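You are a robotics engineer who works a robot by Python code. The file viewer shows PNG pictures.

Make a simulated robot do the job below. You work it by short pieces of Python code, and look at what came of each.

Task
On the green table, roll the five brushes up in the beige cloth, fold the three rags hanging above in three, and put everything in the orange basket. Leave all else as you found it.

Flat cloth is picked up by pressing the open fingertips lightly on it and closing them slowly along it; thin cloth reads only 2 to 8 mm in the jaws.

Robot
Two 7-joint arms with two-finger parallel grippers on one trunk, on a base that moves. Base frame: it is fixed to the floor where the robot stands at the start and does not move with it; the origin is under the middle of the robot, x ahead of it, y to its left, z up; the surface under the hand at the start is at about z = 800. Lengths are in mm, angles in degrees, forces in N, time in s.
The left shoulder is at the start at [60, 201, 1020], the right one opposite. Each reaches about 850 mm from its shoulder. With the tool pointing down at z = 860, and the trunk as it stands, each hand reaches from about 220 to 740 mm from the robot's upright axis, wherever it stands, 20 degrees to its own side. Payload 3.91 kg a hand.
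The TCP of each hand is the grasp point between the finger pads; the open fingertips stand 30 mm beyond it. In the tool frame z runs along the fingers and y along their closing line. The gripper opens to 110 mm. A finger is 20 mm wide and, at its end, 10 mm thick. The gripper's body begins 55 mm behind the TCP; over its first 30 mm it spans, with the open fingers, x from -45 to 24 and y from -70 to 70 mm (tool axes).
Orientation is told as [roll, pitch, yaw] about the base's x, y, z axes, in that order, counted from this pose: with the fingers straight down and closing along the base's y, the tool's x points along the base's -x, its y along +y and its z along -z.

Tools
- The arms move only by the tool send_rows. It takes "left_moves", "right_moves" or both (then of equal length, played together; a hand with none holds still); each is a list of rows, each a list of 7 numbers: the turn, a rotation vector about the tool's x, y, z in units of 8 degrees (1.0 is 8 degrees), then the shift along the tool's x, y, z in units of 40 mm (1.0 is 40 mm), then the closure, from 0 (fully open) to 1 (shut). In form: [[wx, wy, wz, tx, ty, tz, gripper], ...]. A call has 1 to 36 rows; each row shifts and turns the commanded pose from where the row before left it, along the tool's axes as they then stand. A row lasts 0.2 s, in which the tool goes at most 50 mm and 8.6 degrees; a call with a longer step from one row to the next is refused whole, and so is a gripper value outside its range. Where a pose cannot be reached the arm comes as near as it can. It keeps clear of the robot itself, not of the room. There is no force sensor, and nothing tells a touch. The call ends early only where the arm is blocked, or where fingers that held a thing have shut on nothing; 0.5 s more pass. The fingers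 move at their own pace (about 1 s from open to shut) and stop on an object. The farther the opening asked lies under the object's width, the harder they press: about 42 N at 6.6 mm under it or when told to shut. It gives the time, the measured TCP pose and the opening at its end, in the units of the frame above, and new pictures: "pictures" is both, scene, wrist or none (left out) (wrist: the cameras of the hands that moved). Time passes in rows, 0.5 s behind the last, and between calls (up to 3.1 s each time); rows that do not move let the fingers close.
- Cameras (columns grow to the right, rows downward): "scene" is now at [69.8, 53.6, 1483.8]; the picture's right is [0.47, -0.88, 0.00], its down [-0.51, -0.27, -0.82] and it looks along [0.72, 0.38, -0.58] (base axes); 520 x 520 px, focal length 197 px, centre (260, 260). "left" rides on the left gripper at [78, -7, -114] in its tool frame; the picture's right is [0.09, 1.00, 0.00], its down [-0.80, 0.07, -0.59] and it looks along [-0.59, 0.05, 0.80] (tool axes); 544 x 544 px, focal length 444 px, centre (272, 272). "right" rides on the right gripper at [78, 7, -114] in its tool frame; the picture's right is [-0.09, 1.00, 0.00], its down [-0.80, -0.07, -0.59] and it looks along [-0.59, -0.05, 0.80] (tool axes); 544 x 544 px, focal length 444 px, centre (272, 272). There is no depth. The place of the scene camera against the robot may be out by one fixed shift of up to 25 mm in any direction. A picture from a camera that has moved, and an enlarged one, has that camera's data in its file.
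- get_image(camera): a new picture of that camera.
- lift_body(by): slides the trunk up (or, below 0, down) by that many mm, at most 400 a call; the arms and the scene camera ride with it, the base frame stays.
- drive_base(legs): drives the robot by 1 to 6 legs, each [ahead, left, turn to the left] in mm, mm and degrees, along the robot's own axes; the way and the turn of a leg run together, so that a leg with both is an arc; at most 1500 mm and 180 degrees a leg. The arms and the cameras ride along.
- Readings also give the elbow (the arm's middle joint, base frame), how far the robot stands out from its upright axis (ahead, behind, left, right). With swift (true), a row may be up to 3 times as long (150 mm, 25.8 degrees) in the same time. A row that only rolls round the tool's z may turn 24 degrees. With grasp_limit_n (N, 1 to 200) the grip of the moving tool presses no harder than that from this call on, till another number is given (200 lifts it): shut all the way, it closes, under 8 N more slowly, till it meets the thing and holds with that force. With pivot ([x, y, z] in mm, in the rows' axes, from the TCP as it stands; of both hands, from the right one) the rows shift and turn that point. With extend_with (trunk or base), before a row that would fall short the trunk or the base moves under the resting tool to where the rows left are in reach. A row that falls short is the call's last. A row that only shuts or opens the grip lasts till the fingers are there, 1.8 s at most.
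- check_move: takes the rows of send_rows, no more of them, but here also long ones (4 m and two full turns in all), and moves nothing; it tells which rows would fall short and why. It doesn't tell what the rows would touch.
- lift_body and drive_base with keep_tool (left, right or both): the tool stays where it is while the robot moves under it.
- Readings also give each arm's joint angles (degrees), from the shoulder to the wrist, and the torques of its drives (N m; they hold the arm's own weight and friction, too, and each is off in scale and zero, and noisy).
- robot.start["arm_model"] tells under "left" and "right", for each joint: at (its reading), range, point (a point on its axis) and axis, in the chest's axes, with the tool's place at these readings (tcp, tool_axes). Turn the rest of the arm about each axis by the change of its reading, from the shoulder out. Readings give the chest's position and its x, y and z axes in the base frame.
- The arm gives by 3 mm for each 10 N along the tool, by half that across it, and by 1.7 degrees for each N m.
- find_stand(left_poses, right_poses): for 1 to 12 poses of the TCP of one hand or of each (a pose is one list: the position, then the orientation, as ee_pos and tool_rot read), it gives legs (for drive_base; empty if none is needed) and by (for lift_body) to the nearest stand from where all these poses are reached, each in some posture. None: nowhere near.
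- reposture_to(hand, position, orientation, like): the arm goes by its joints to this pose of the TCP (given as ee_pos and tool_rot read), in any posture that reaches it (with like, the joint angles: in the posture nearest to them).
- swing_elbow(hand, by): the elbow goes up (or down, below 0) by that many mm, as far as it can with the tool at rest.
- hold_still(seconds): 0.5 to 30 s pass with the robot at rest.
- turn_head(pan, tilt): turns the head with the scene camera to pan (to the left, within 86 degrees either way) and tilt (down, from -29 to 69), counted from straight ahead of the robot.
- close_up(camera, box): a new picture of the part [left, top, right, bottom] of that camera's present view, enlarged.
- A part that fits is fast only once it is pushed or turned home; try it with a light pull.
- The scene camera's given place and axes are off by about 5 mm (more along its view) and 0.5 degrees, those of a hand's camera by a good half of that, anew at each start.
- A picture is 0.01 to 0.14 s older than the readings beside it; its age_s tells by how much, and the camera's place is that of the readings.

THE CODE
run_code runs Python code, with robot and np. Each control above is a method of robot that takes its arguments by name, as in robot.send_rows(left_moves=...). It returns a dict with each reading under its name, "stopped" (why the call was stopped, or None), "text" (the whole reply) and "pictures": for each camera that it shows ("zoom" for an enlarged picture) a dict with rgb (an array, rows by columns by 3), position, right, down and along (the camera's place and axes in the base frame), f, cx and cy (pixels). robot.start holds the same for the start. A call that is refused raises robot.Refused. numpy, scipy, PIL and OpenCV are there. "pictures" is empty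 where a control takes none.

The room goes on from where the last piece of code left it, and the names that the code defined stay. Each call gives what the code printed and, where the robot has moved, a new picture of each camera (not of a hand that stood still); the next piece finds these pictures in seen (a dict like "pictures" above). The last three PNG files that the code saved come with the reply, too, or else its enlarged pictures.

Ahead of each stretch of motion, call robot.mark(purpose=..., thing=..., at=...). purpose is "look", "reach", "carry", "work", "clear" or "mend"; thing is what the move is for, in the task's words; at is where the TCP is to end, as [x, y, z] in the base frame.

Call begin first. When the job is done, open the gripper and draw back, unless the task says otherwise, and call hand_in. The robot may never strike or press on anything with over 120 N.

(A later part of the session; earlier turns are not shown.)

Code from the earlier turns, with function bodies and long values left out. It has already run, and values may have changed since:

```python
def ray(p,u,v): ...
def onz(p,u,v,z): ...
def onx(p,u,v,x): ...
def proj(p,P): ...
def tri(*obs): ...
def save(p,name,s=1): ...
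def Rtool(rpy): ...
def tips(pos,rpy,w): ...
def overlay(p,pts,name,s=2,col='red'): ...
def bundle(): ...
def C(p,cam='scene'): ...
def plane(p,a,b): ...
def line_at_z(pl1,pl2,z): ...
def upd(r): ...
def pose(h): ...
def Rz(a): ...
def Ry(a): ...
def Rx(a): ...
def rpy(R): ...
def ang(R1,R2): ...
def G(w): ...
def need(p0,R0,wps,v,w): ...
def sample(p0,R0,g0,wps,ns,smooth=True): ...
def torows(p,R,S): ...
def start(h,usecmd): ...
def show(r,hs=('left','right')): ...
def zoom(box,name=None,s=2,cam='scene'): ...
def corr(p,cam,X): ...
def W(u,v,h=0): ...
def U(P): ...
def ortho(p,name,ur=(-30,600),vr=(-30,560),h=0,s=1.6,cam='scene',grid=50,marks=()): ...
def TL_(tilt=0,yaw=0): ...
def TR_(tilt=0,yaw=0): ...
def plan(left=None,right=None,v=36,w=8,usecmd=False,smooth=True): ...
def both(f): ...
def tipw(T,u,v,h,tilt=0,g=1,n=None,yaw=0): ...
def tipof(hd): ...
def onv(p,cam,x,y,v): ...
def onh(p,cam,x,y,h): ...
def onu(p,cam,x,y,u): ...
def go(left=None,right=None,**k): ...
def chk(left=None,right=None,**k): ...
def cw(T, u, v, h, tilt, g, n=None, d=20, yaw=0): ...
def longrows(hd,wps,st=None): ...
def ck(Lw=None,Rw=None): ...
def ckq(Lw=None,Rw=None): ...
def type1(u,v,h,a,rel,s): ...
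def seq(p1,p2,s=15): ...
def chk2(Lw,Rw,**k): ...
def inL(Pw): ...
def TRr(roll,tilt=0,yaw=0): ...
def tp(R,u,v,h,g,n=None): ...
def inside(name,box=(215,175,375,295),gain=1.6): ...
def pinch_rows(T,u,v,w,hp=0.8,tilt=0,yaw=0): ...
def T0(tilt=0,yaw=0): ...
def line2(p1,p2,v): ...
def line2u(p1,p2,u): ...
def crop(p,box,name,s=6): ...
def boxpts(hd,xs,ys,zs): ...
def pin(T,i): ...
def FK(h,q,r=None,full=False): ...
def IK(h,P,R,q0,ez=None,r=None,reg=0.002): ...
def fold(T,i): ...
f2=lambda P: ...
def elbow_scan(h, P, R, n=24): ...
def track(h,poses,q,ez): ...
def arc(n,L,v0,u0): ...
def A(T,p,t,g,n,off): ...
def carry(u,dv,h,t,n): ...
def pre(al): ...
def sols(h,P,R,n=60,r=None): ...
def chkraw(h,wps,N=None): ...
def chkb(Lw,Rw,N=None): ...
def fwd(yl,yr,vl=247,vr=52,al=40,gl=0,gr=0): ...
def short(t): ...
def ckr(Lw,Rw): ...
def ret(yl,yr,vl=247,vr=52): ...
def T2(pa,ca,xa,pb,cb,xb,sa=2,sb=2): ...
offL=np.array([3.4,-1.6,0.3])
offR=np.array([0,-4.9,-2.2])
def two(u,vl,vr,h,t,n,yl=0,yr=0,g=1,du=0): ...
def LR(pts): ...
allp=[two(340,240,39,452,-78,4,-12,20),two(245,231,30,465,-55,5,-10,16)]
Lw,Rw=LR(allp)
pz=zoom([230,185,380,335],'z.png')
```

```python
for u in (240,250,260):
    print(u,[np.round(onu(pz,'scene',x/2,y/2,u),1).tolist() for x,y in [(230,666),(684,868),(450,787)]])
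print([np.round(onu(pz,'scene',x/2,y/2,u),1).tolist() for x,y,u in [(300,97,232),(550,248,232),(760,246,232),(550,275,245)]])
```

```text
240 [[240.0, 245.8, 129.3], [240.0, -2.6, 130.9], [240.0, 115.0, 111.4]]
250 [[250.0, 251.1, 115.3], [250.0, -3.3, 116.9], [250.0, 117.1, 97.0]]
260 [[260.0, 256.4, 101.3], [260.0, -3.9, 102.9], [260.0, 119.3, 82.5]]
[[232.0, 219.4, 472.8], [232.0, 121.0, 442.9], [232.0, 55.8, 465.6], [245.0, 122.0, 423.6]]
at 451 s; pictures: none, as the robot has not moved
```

```python
offL=np.array([3,-1.6,2.4]); offR=np.array([-0.4,-4,-1.8])
pts=[two(285,228,16,410,-42,3,-4,6),two(303,227,12,358,-30,3),two(286,227,12,338,-24,2),two(175,227,12,228,-8,5),two(62,227,12,112,0,6)]
Lw,Rw=LR(pts)
chk2(*LR(pts+[two(75,227,12,90,10,2),two(110,227,12,62,25,2),two(143,227,12,12,42,4)]))
if chk2(Lw,Rw):
    robot.mark(purpose='work',thing='blue rag',at=list(Lw[-1][0]))
    r=go(Lw,Rw,pictures='wrist')
    print(tipof('left'),tipof('right'))
    pl=r['pictures']['left'];pr=r['pictures']['right']
    pz=zoom([230,270,340,380],'z.png')
```

```text
27 every row is in reach
19 every row is in reach
left err [ 2.  -2.   3.4] ang 0.3
right err [-0.7 -3.8 -1.8] ang 0.6
t 458.8 stopped None
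left [460.1, 493.6, 1000.5] [-0.3, 0.0, -94.5] w 1.8 q [29.9, 27.1, 50.7, 128.7, -51.3, 54.7, -47.6] tq [-2.67, -9.4, 2.74, -3.92, -0.03, 0.25, -0.05] elb [286.9, 678.0, 1388.0]
right [443.8, 279.6, 999.5] [0.0, -0.6, 85.5] w 1.8 q [-89.5, 46.1, -63.0, 130.5, 36.1, 42.3, -73.9] tq [-1.6, -7.75, -2.36, -4.14, -0.17, 0.18, -0.03] elb [236.0, 231.0, 1435.0]
[ 61.  226.7 113. ] [ 62.   12.4 112. ]
at 459 s; pictures: scene, right, left, z.png
```

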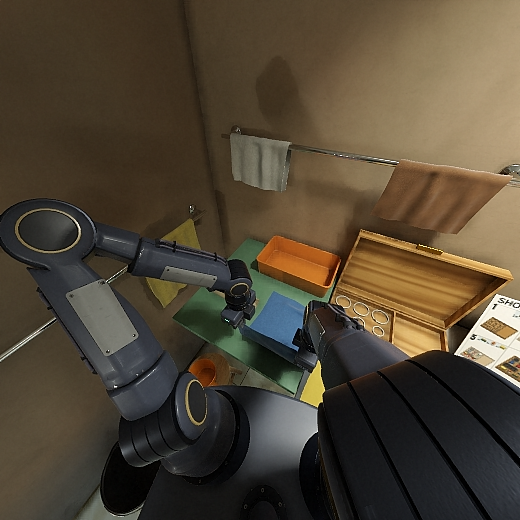

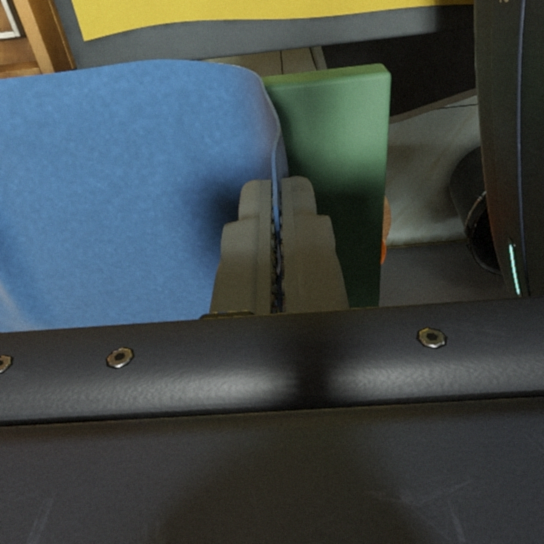

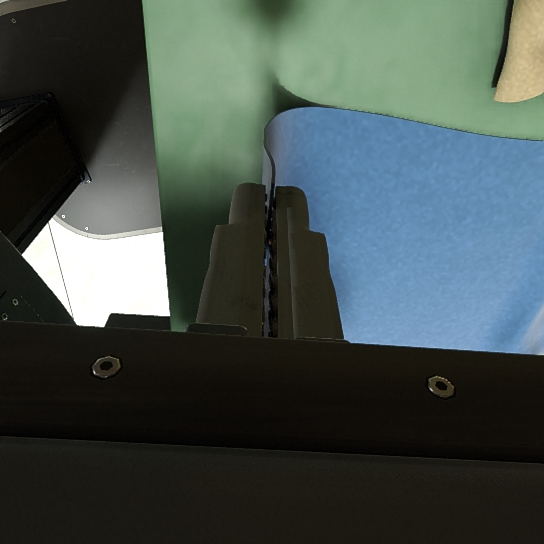

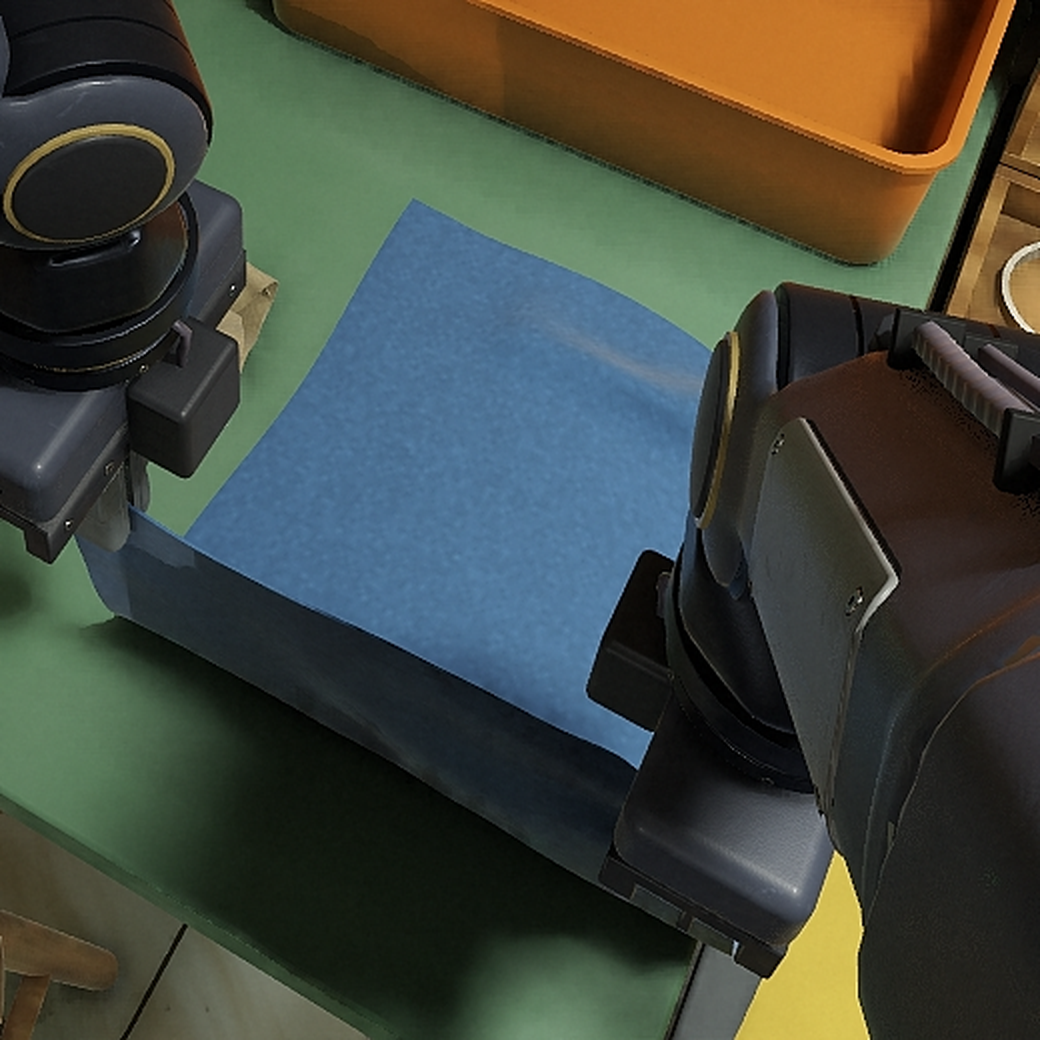

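```python
for p in [(414,198),(520,250),(620,292),(712,350),(340,320),(270,430),(190,530)]:
    print(p,np.round(onh(pz,'scene',p[0]/2,p[1]/2,2),1))
ortho(pz,'o.png',ur=(-20,380),vr=(-40,300),h=2,s=2.5,cam='scene',grid=25)
zl=zoom([250,60,544,354],'zl.png',cam='left')
```

```text
(414, 198) [306.1 227.3   2. ]
(520, 250) [304.5 172.6   2. ]
(620, 292) [306.4 124.7   2. ]
(712, 350) [299.   78.8   2. ]
(340, 320) [231.4 225.6   2. ]
(270, 430) [170.  225.4   2. ]
(190, 530) [115.6 230.9   2. ]
at 459 s; pictures: o.png, zl.png
```

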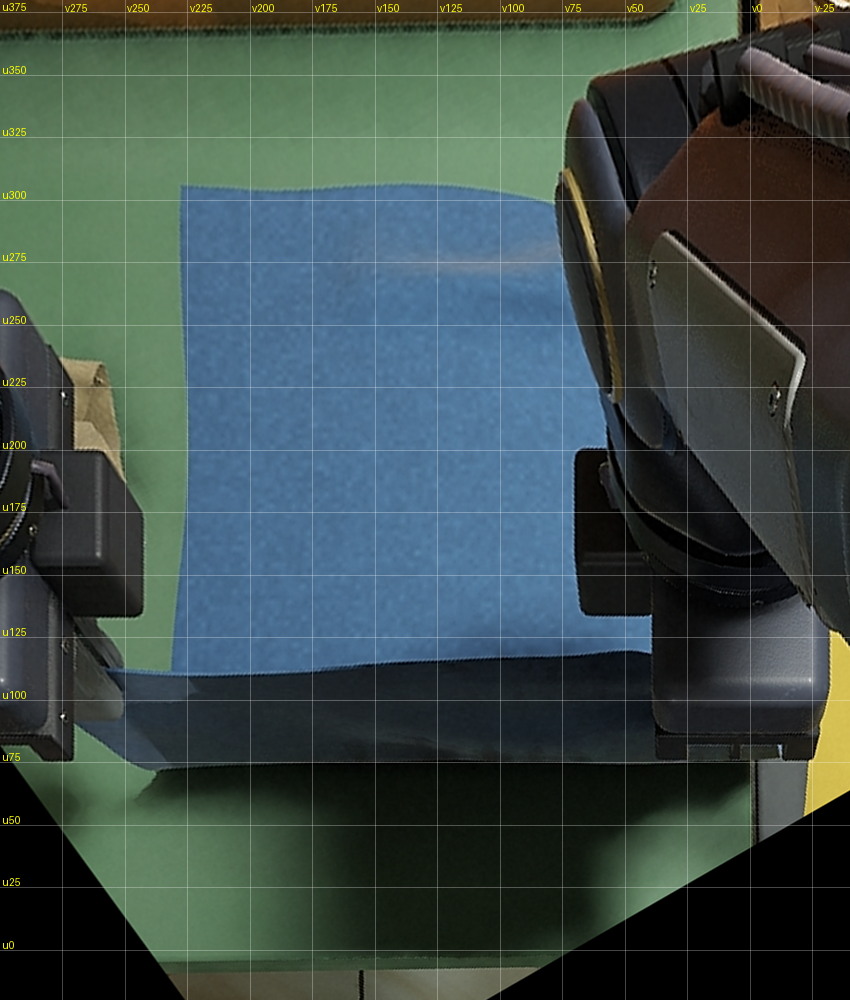

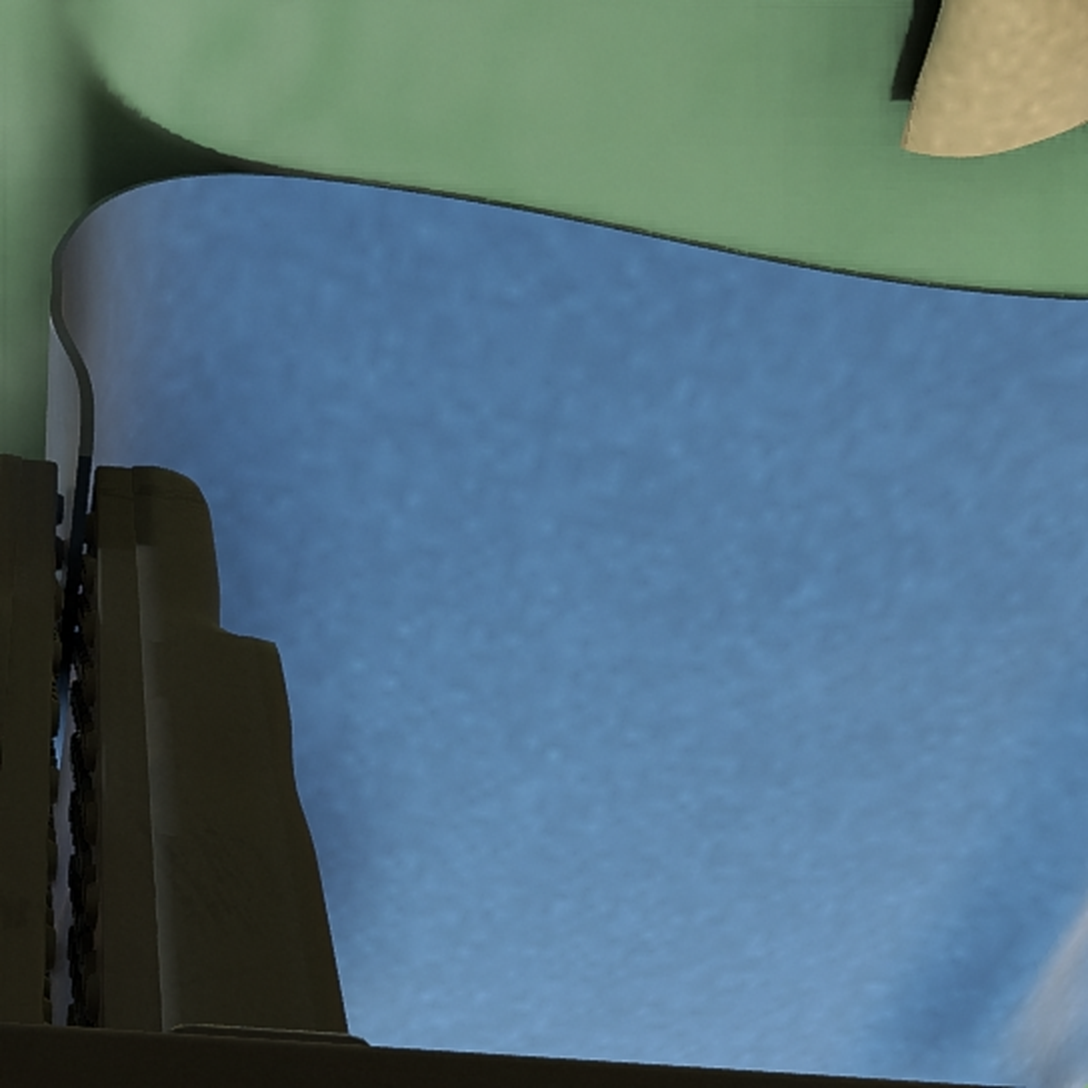

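```python
for p in [(0,80),(80,70),(160,60),(230,66),(258,76)]:
    print(p,np.round(onh(pr,'right',p[0],p[1],2),1))
for p in [(330,108),(400,117),(470,132),(540,140)]:
    print(p,np.round(onh(pl,'left',p[0],p[1],2),1))
zr=zoom([0,20,300,320],'zr.png',cam='right')
```

```text
(0, 80) [207.  -16.3   2. ]
(80, 70) [162.8 -17.2   2. ]
(160, 60) [119.6 -18.1   2. ]
(230, 66) [ 83.7 -11.9   2. ]
(258, 76) [69.5 -5.6  2. ]
(330, 108) [ 93.2 233.    2. ]
(400, 117) [132.4 231.8   2. ]
(470, 132) [173.6 227.2   2. ]
(540, 140) [214.7 226.4   2. ]
at 459 s; pictures: zr.png
```

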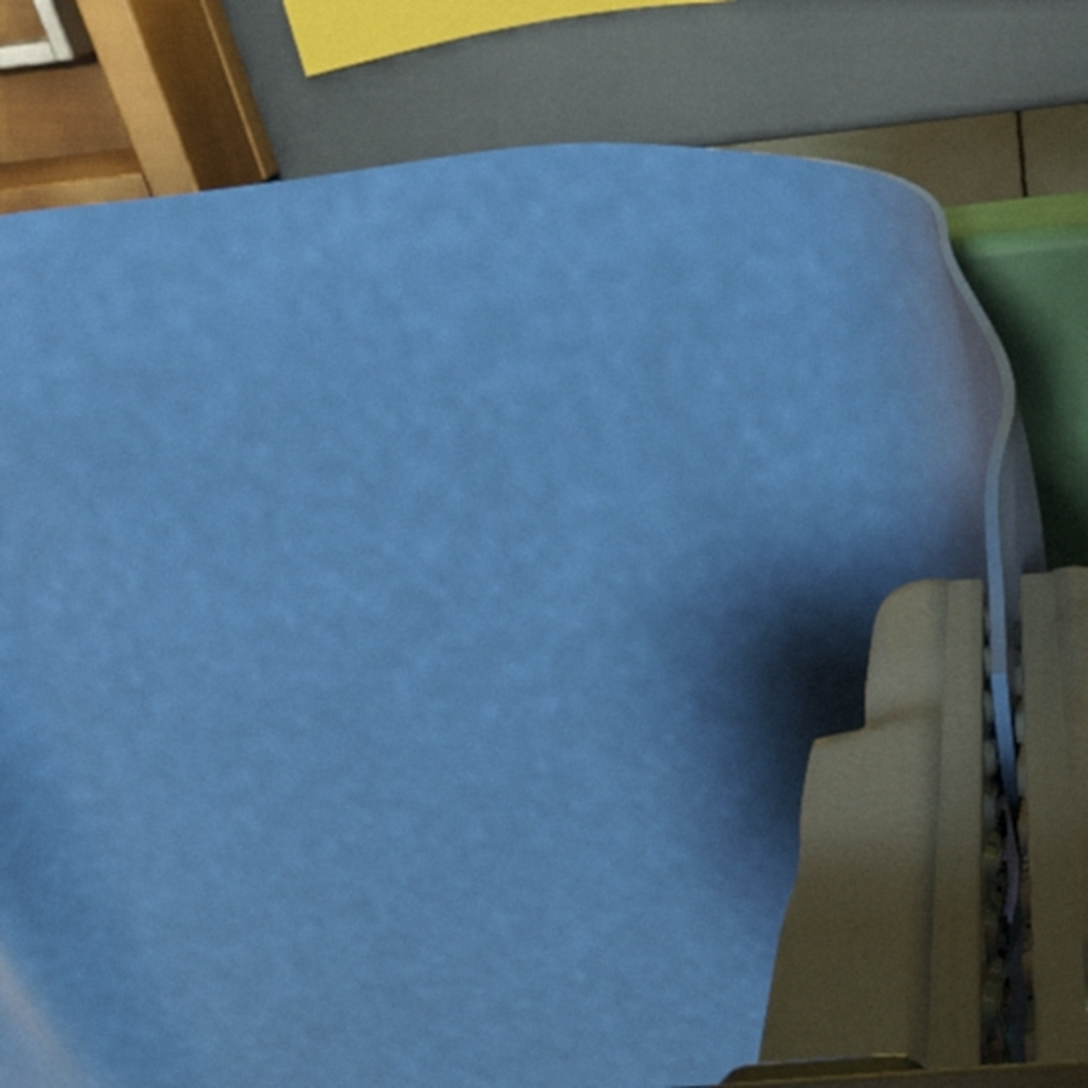

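```python
offL=np.array([2.2,-1.6,2.8]); offR=np.array([-0.6,-3,-1.8])
pts=[two(63,225,10,100,7,1),two(86,221,6,86,16,2),two(120,218,3,58,28,2),two(141,217,2,30,37,2),two(148,217,2,14,41,2)]
Lw,Rw=LR(pts)
if chk2(Lw,Rw):
    robot.mark(purpose='work',thing='blue rag',at=list(Lw[-1][0]))
    r=go(Lw,Rw,pictures='wrist')
    print(tipof('left'),tipof('right'))
    pl=r['pictures']['left'];pr=r['pictures']['right']; save(pl,'l.png',2); save(pr,'r.png',2)
    pz=zoom([225,280,335,390],'z.png')
```

```text
9 every row is in reach
left err [ 1.9 -1.6  2.2] ang 0.3
right err [-0.1 -2.4 -2.2] ang 0.4
t 462.1 stopped None
left [565.4, 475.5, 893.5] [-41.2, -0.2, -94.6] w 1.8 q [10.8, 72.7, 33.8, 74.9, -44.4, 95.9, -61.8] tq [-5.79, -16.44, 4.12, -1.89, 0.17, 0.75, -0.02] elb [483.0, 629.0, 1204.0]
right [549.0, 261.6, 893.7] [40.9, -0.4, 85.5] w 1.8 q [-35.4, 70.9, -43.4, 90.8, 36.6, 78.0, -90.9] tq [-4.64, -14.93, -1.95, -3.07, -0.1, 0.76, 0.03] elb [492.0, 267.0, 1299.0]
[147.8 217.1  13.4] [148.7   2.7  13.5]
at 462 s; pictures: scene, right, left, l.png, r.png, z.png
```

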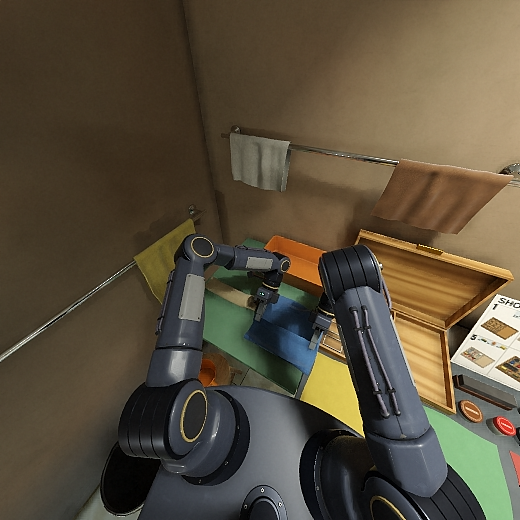

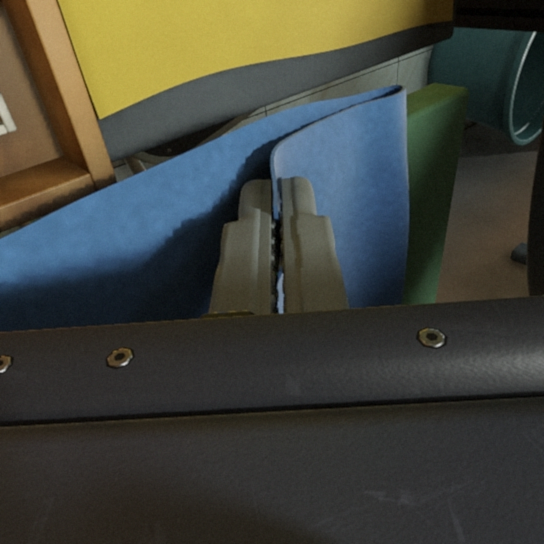

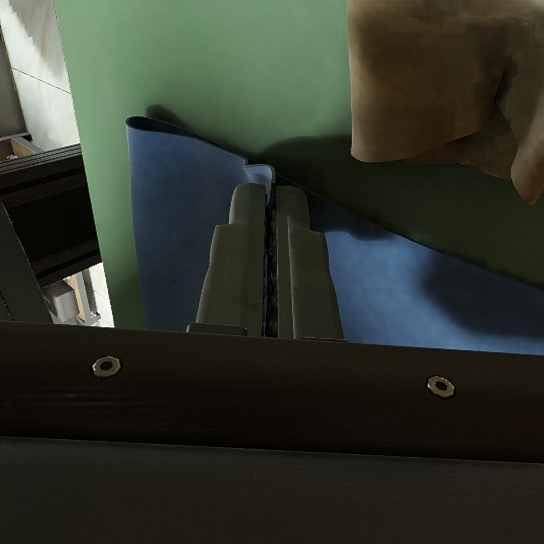

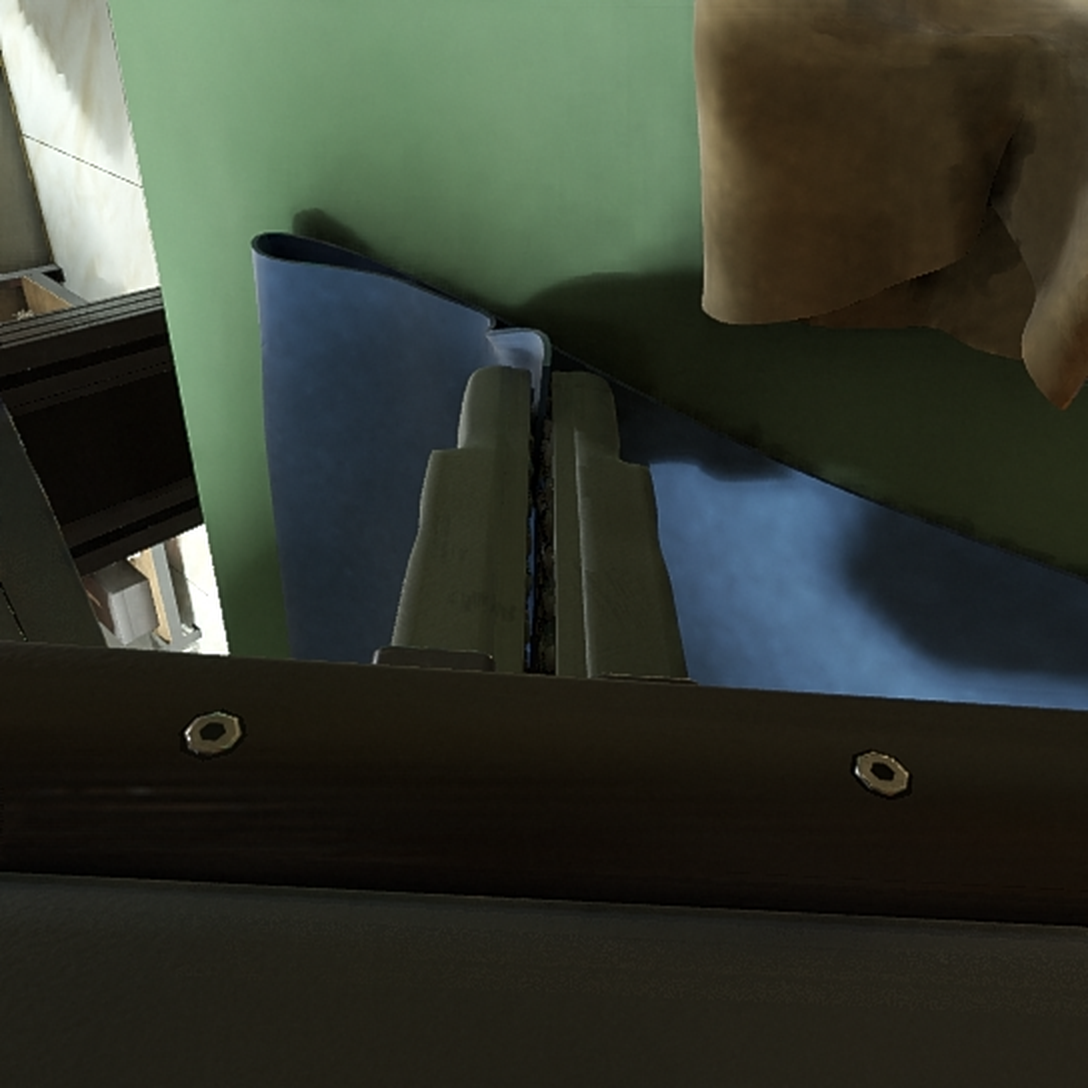

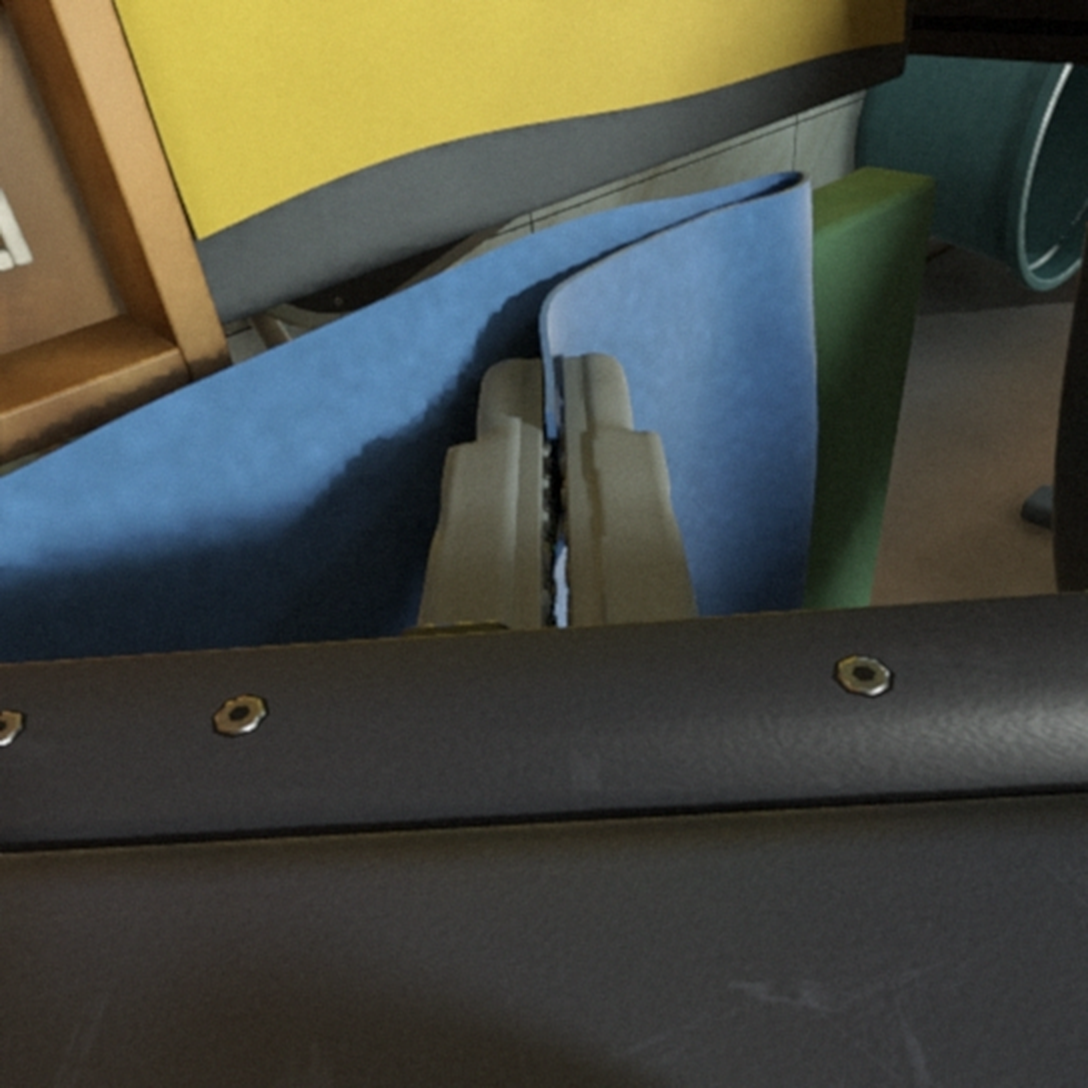

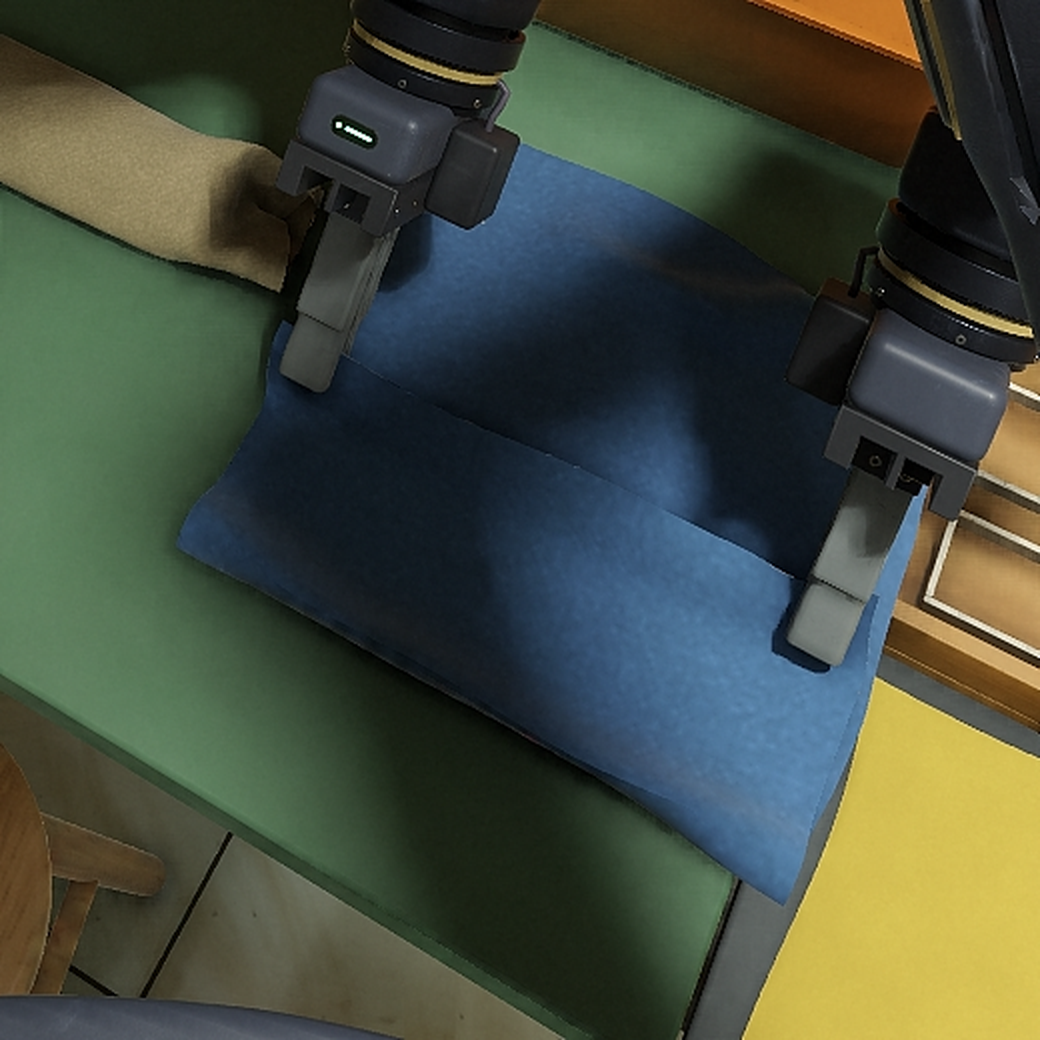

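```python
for p in [(178,545),(330,635),(480,712),(640,800),(783,905)]:
    print(p,np.round(onh(pz,'scene',p[0]/2,p[1]/2,5),1))
for p in [(525,145),(650,197),(750,255),(810,292)]:
    print(p,np.round(onh(pz,'scene',p[0]/2,p[1]/2,2),1))
print(onh(pl,'left',126,122,5),onh(pr,'right',404,90,5))
```

```text
(178, 545) [ 66.4 226.    5. ]
(330, 635) [ 66.2 158.8   5. ]
(480, 712) [69.6 98.5  5. ]
(640, 800) [71.3 37.   5. ]
(783, 905) [ 65.1 -17.6   5. ]
(525, 145) [300.6 191.4   2. ]
(650, 197) [303.5 131.3   2. ]
(750, 255) [297.9  82.3   2. ]
(810, 292) [293.6  53.6   2. ]
[ 52.6 220.3   5. ] [ 64.6 -15.3   5. ]
at 462 s; pictures: none, as the robot has not moved
```

```python
pts=[two(156,217,2,14,41,2),two(157,217,2,17,41,1,g=G(13)),two(158,217,2,18,41,2,g=G(13)),two(192,216,4,30,30,2,g=G(14)),two(255,212,12,48,8,3,g=G(20)),two(290,210,13,36,0,2,g=G(20))]
Lw,Rw=LR(pts)
if chk2(Lw,Rw):
    robot.mark(purpose='reach',thing='blue rag',at=list(Lw[-1][0]))
    r=go(Lw,Rw,pictures='wrist')
    print(tipof('left'),tipof('right'))
    pl=r['pictures']['left'];pr=r['pictures']['right']; save(pl,'l.png',2); save(pr,'r.png',2)
    pz=zoom([225,280,335,390],'z.png')
```

```text
12 every row is in reach
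left err [ 2.8 -1.8  1.9] ang 0.5
right err [ 0.2 -2.5 -2.1] ang 0.4
t 465.2 stopped None
left [687.6, 458.5, 922.6] [-0.5, -0.2, -94.7] w 20.9 q [9.9, 63.5, 37.9, 79.6, -60.4, 66.5, -56.6] tq [-5.82, -16.66, 5.03, -2.67, 0.0, -0.04, -0.04] elb [462.0, 635.0, 1255.0]
right [672.1, 262.6, 923.2] [0.0, -0.2, 85.7] w 20.9 q [-46.0, 64.7, -52.8, 93.9, 38.1, 47.0, -90.3] tq [-5.12, -14.85, -3.04, -4.08, 0.01, -0.03, -0.02] elb [442.0, 278.0, 1342.0]
[290.4 209.9  35.1] [291.   13.6  35.7]
at 465 s; pictures: scene, right, left, l.png, r.png, z.png
```

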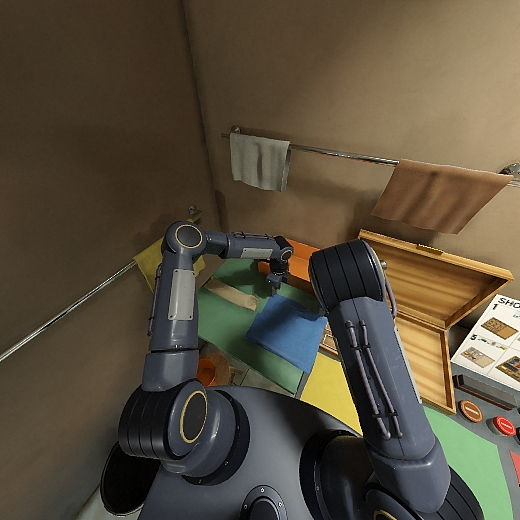

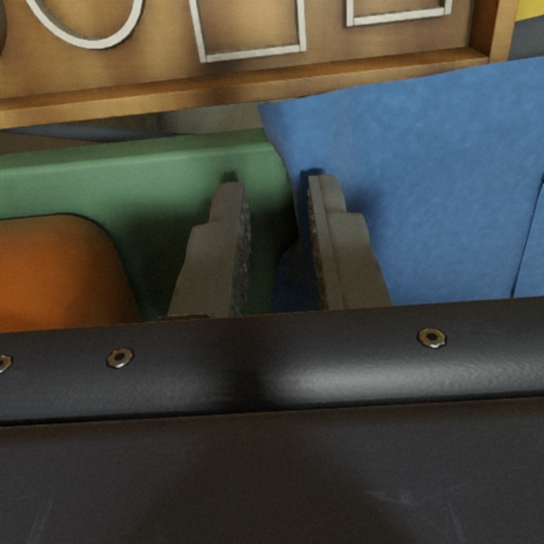

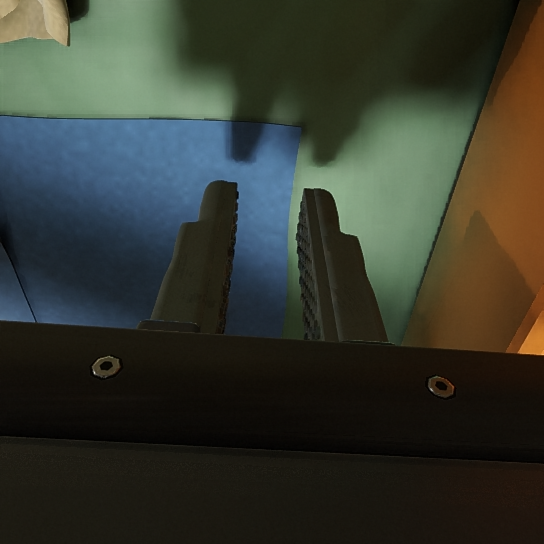

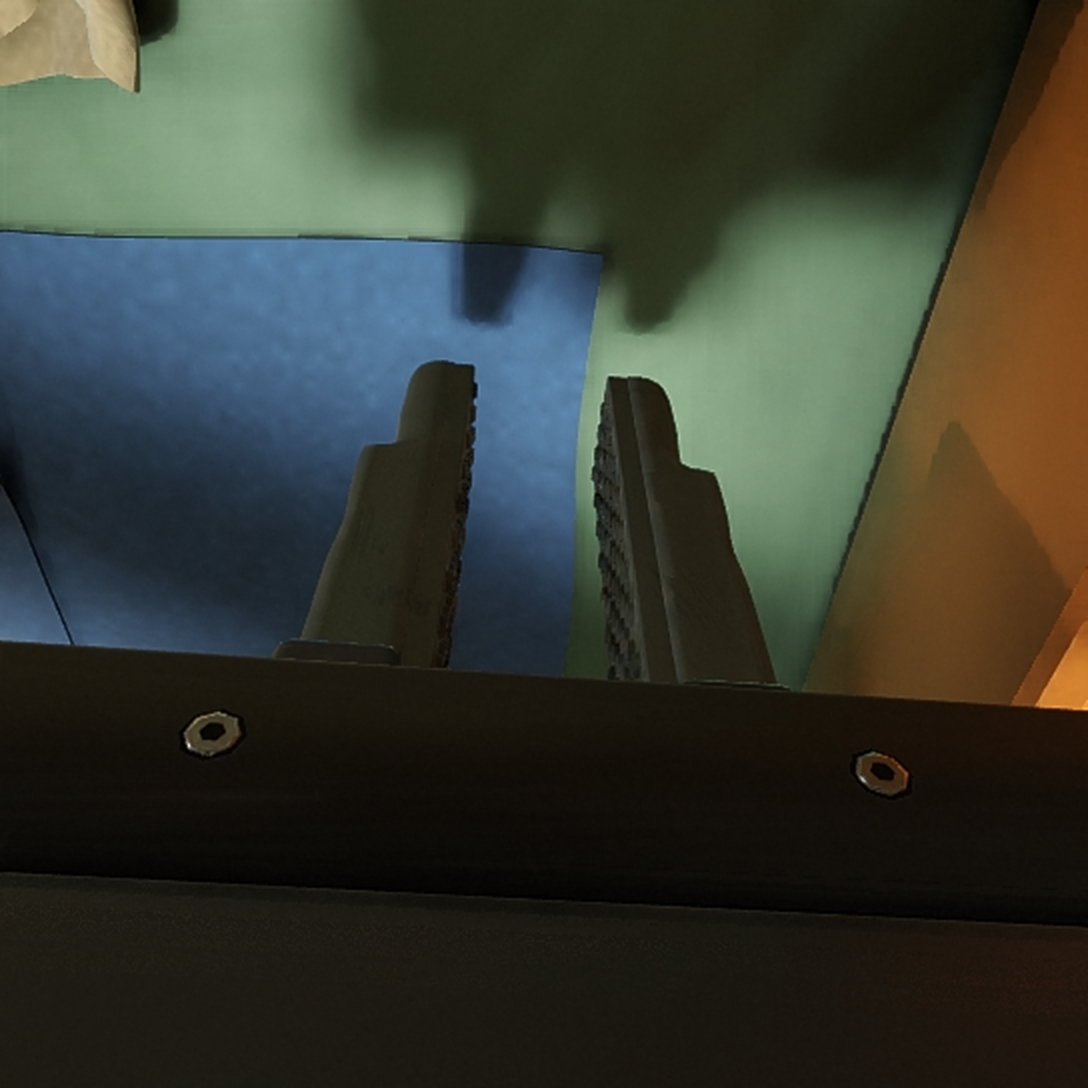

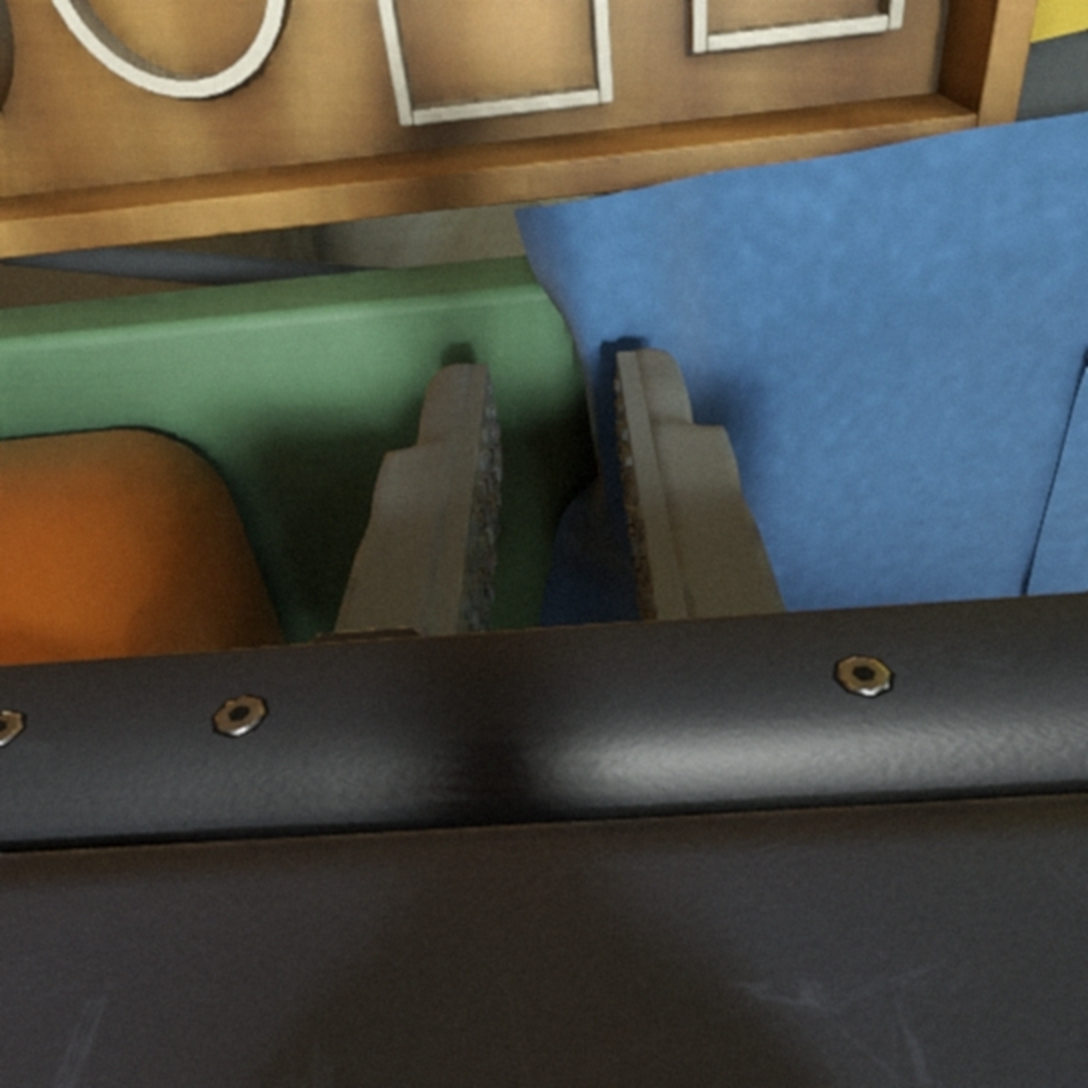

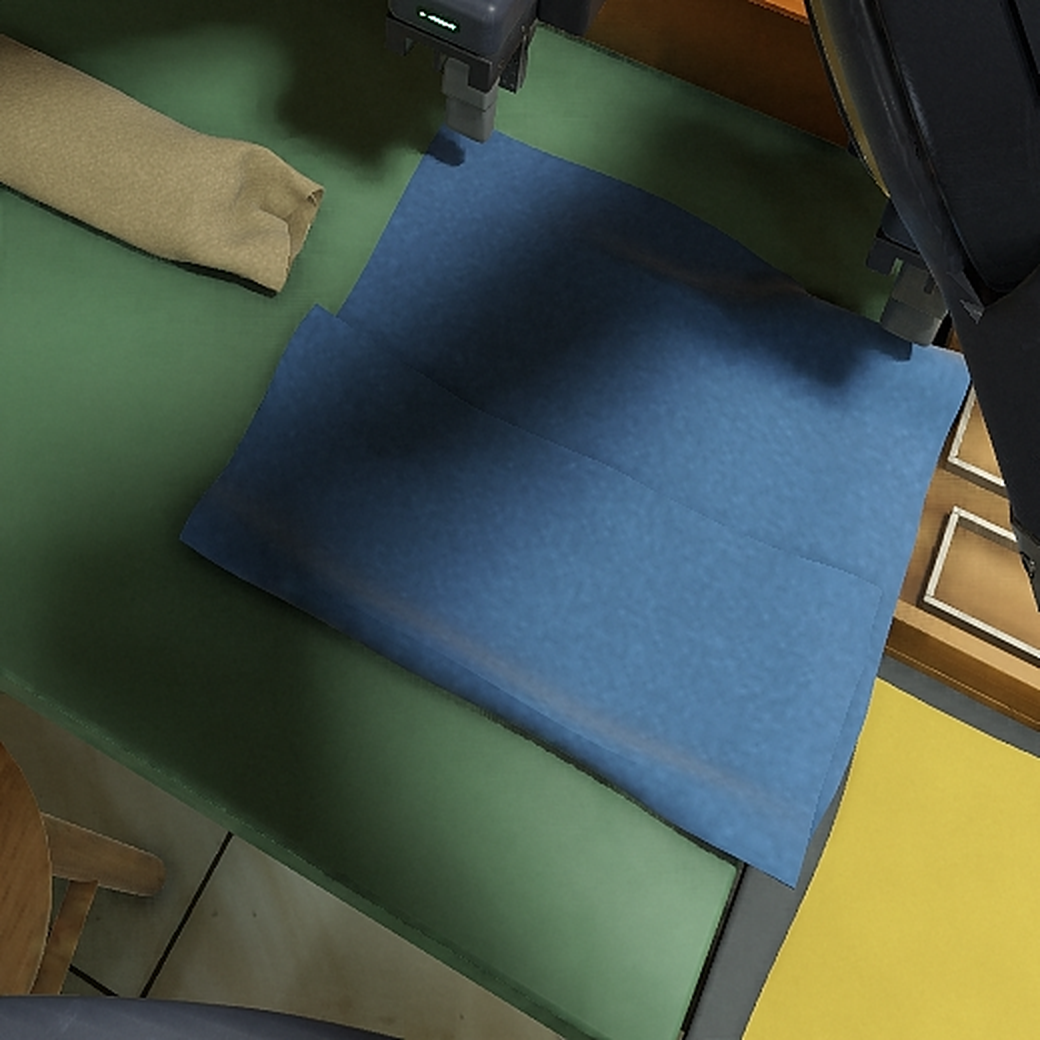

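```python
for p in [(602,255),(585,380),(575,500),(565,670),(300,237),(0,480),(72,640)]:
    print('L',p,np.round(onh(pl,'left',p[0]/2,p[1]/2,2),1))
for p in [(516,210),(545,290),(575,340),(597,470),(555,520),(1085,370),(1028,590),(900,140)]:
    print('R',p,np.round(onh(pr,'right',p[0]/2,p[1]/2,2),1))
for p in [(317,304),(480,410),(620,470),(780,552),(880,588),(180,540),(480,708),(795,887)]:
    print('S',p,np.round(onh(pz,'scene',p[0]/2,p[1]/2,4),1))
```

```text
L (602, 255) [301.2 229.7   2. ]
L (585, 380) [301.  203.3   2. ]
L (575, 500) [302.2 173.    2. ]
L (565, 670) [305.4 118.5   2. ]
L (300, 237) [243.7 227.9   2. ]
L (0, 480) [171.  166.1   2. ]
L (72, 640) [176.  116.8   2. ]
R (516, 210) [296.1 -11.9   2. ]
R (545, 290) [291.9   4.3   2. ]
R (575, 340) [286.6  15.7   2. ]
R (597, 470) [283.7  48.3   2. ]
R (555, 520) [294.5  61.5   2. ]
R (1085, 370) [177.4  32.5   2. ]
R (1028, 590) [175.   94.5   2. ]
R (900, 140) [224.2 -18.1   2. ]
S (317, 304) [182.4 232.1   4. ]
S (480, 410) [174. 151.   4.]
S (620, 470) [179.   91.7   4. ]
S (780, 552) [179.4  25.4   4. ]
S (880, 588) [185.2 -12.1   4. ]
S (180, 540) [ 68.6 226.7   4. ]
S (480, 708) [71.  99.3  4. ]
S (795, 887) [ 72.5 -19.3   4. ]
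at 465 s; pictures: none, as the robot has not moved
```

```python
offL=np.array([2.7,-1.7,2.0]); offR=np.array([0.2,-2.5,-2.1])
def pp(ul,vl,ur,vr,h,g,n,t=0,yl=0,yr=0): 
    return tipw(TL_,*(np.array([ul,vl,h],float)-offL),t,g,n,yl),tipw(TR_,*(np.array([ur,vr,h],float)-offR),t,g,n,yr)
pts=[pp(286,212,274,13,12,G(22),2),pp(286,212,274,13,1,G(22),3),pp(285,212,273,13,1,G(12),1),pp(284,212,272,13,1,1,1)]
Lw,Rw=LR(pts)
if chk2(Lw,Rw):
    robot.mark(purpose='reach',thing='blue rag',at=list(Lw[-1][0]))
    r=go(Lw,Rw,pictures='wrist',grasp_limit_n=30)
    print(tipof('left'),tipof('right'))
    pl=r['pictures']['left'];pr=r['pictures']['right']; save(pl,'l.png',2); save(pr,'r.png',2)
    pz=zoom([225,280,335,390],'z.png')
```

```text
7 every row is in reach
left err [ 3.2 -1.8  5.1] ang 0.2
right err [ 1.2 -2.   0.9] ang 0.4
t 467.8 stopped None
left [681.7, 461.2, 891.6] [-0.1, -0.2, -94.5] w 0.0 q [10.8, 65.7, 35.9, 81.1, -62.7, 62.6, -55.1] tq [-4.45, -12.09, 3.11, -1.76, 0.17, -0.05, -0.07] elb [467.0, 637.0, 1241.0]
right [654.4, 264.2, 891.5] [-0.1, -0.2, 85.7] w 0.0 q [-45.5, 66.9, -50.0, 97.2, 41.2, 41.5, -92.3] tq [-3.43, -10.74, -1.45, -2.05, -0.12, 0.4, 0.0] elb [446.0, 285.0, 1331.0]
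[284.5 212.1   4.1] [273.2  13.8   4. ]
at 468 s; pictures: scene, right, left, l.png, r.png, z.png
```

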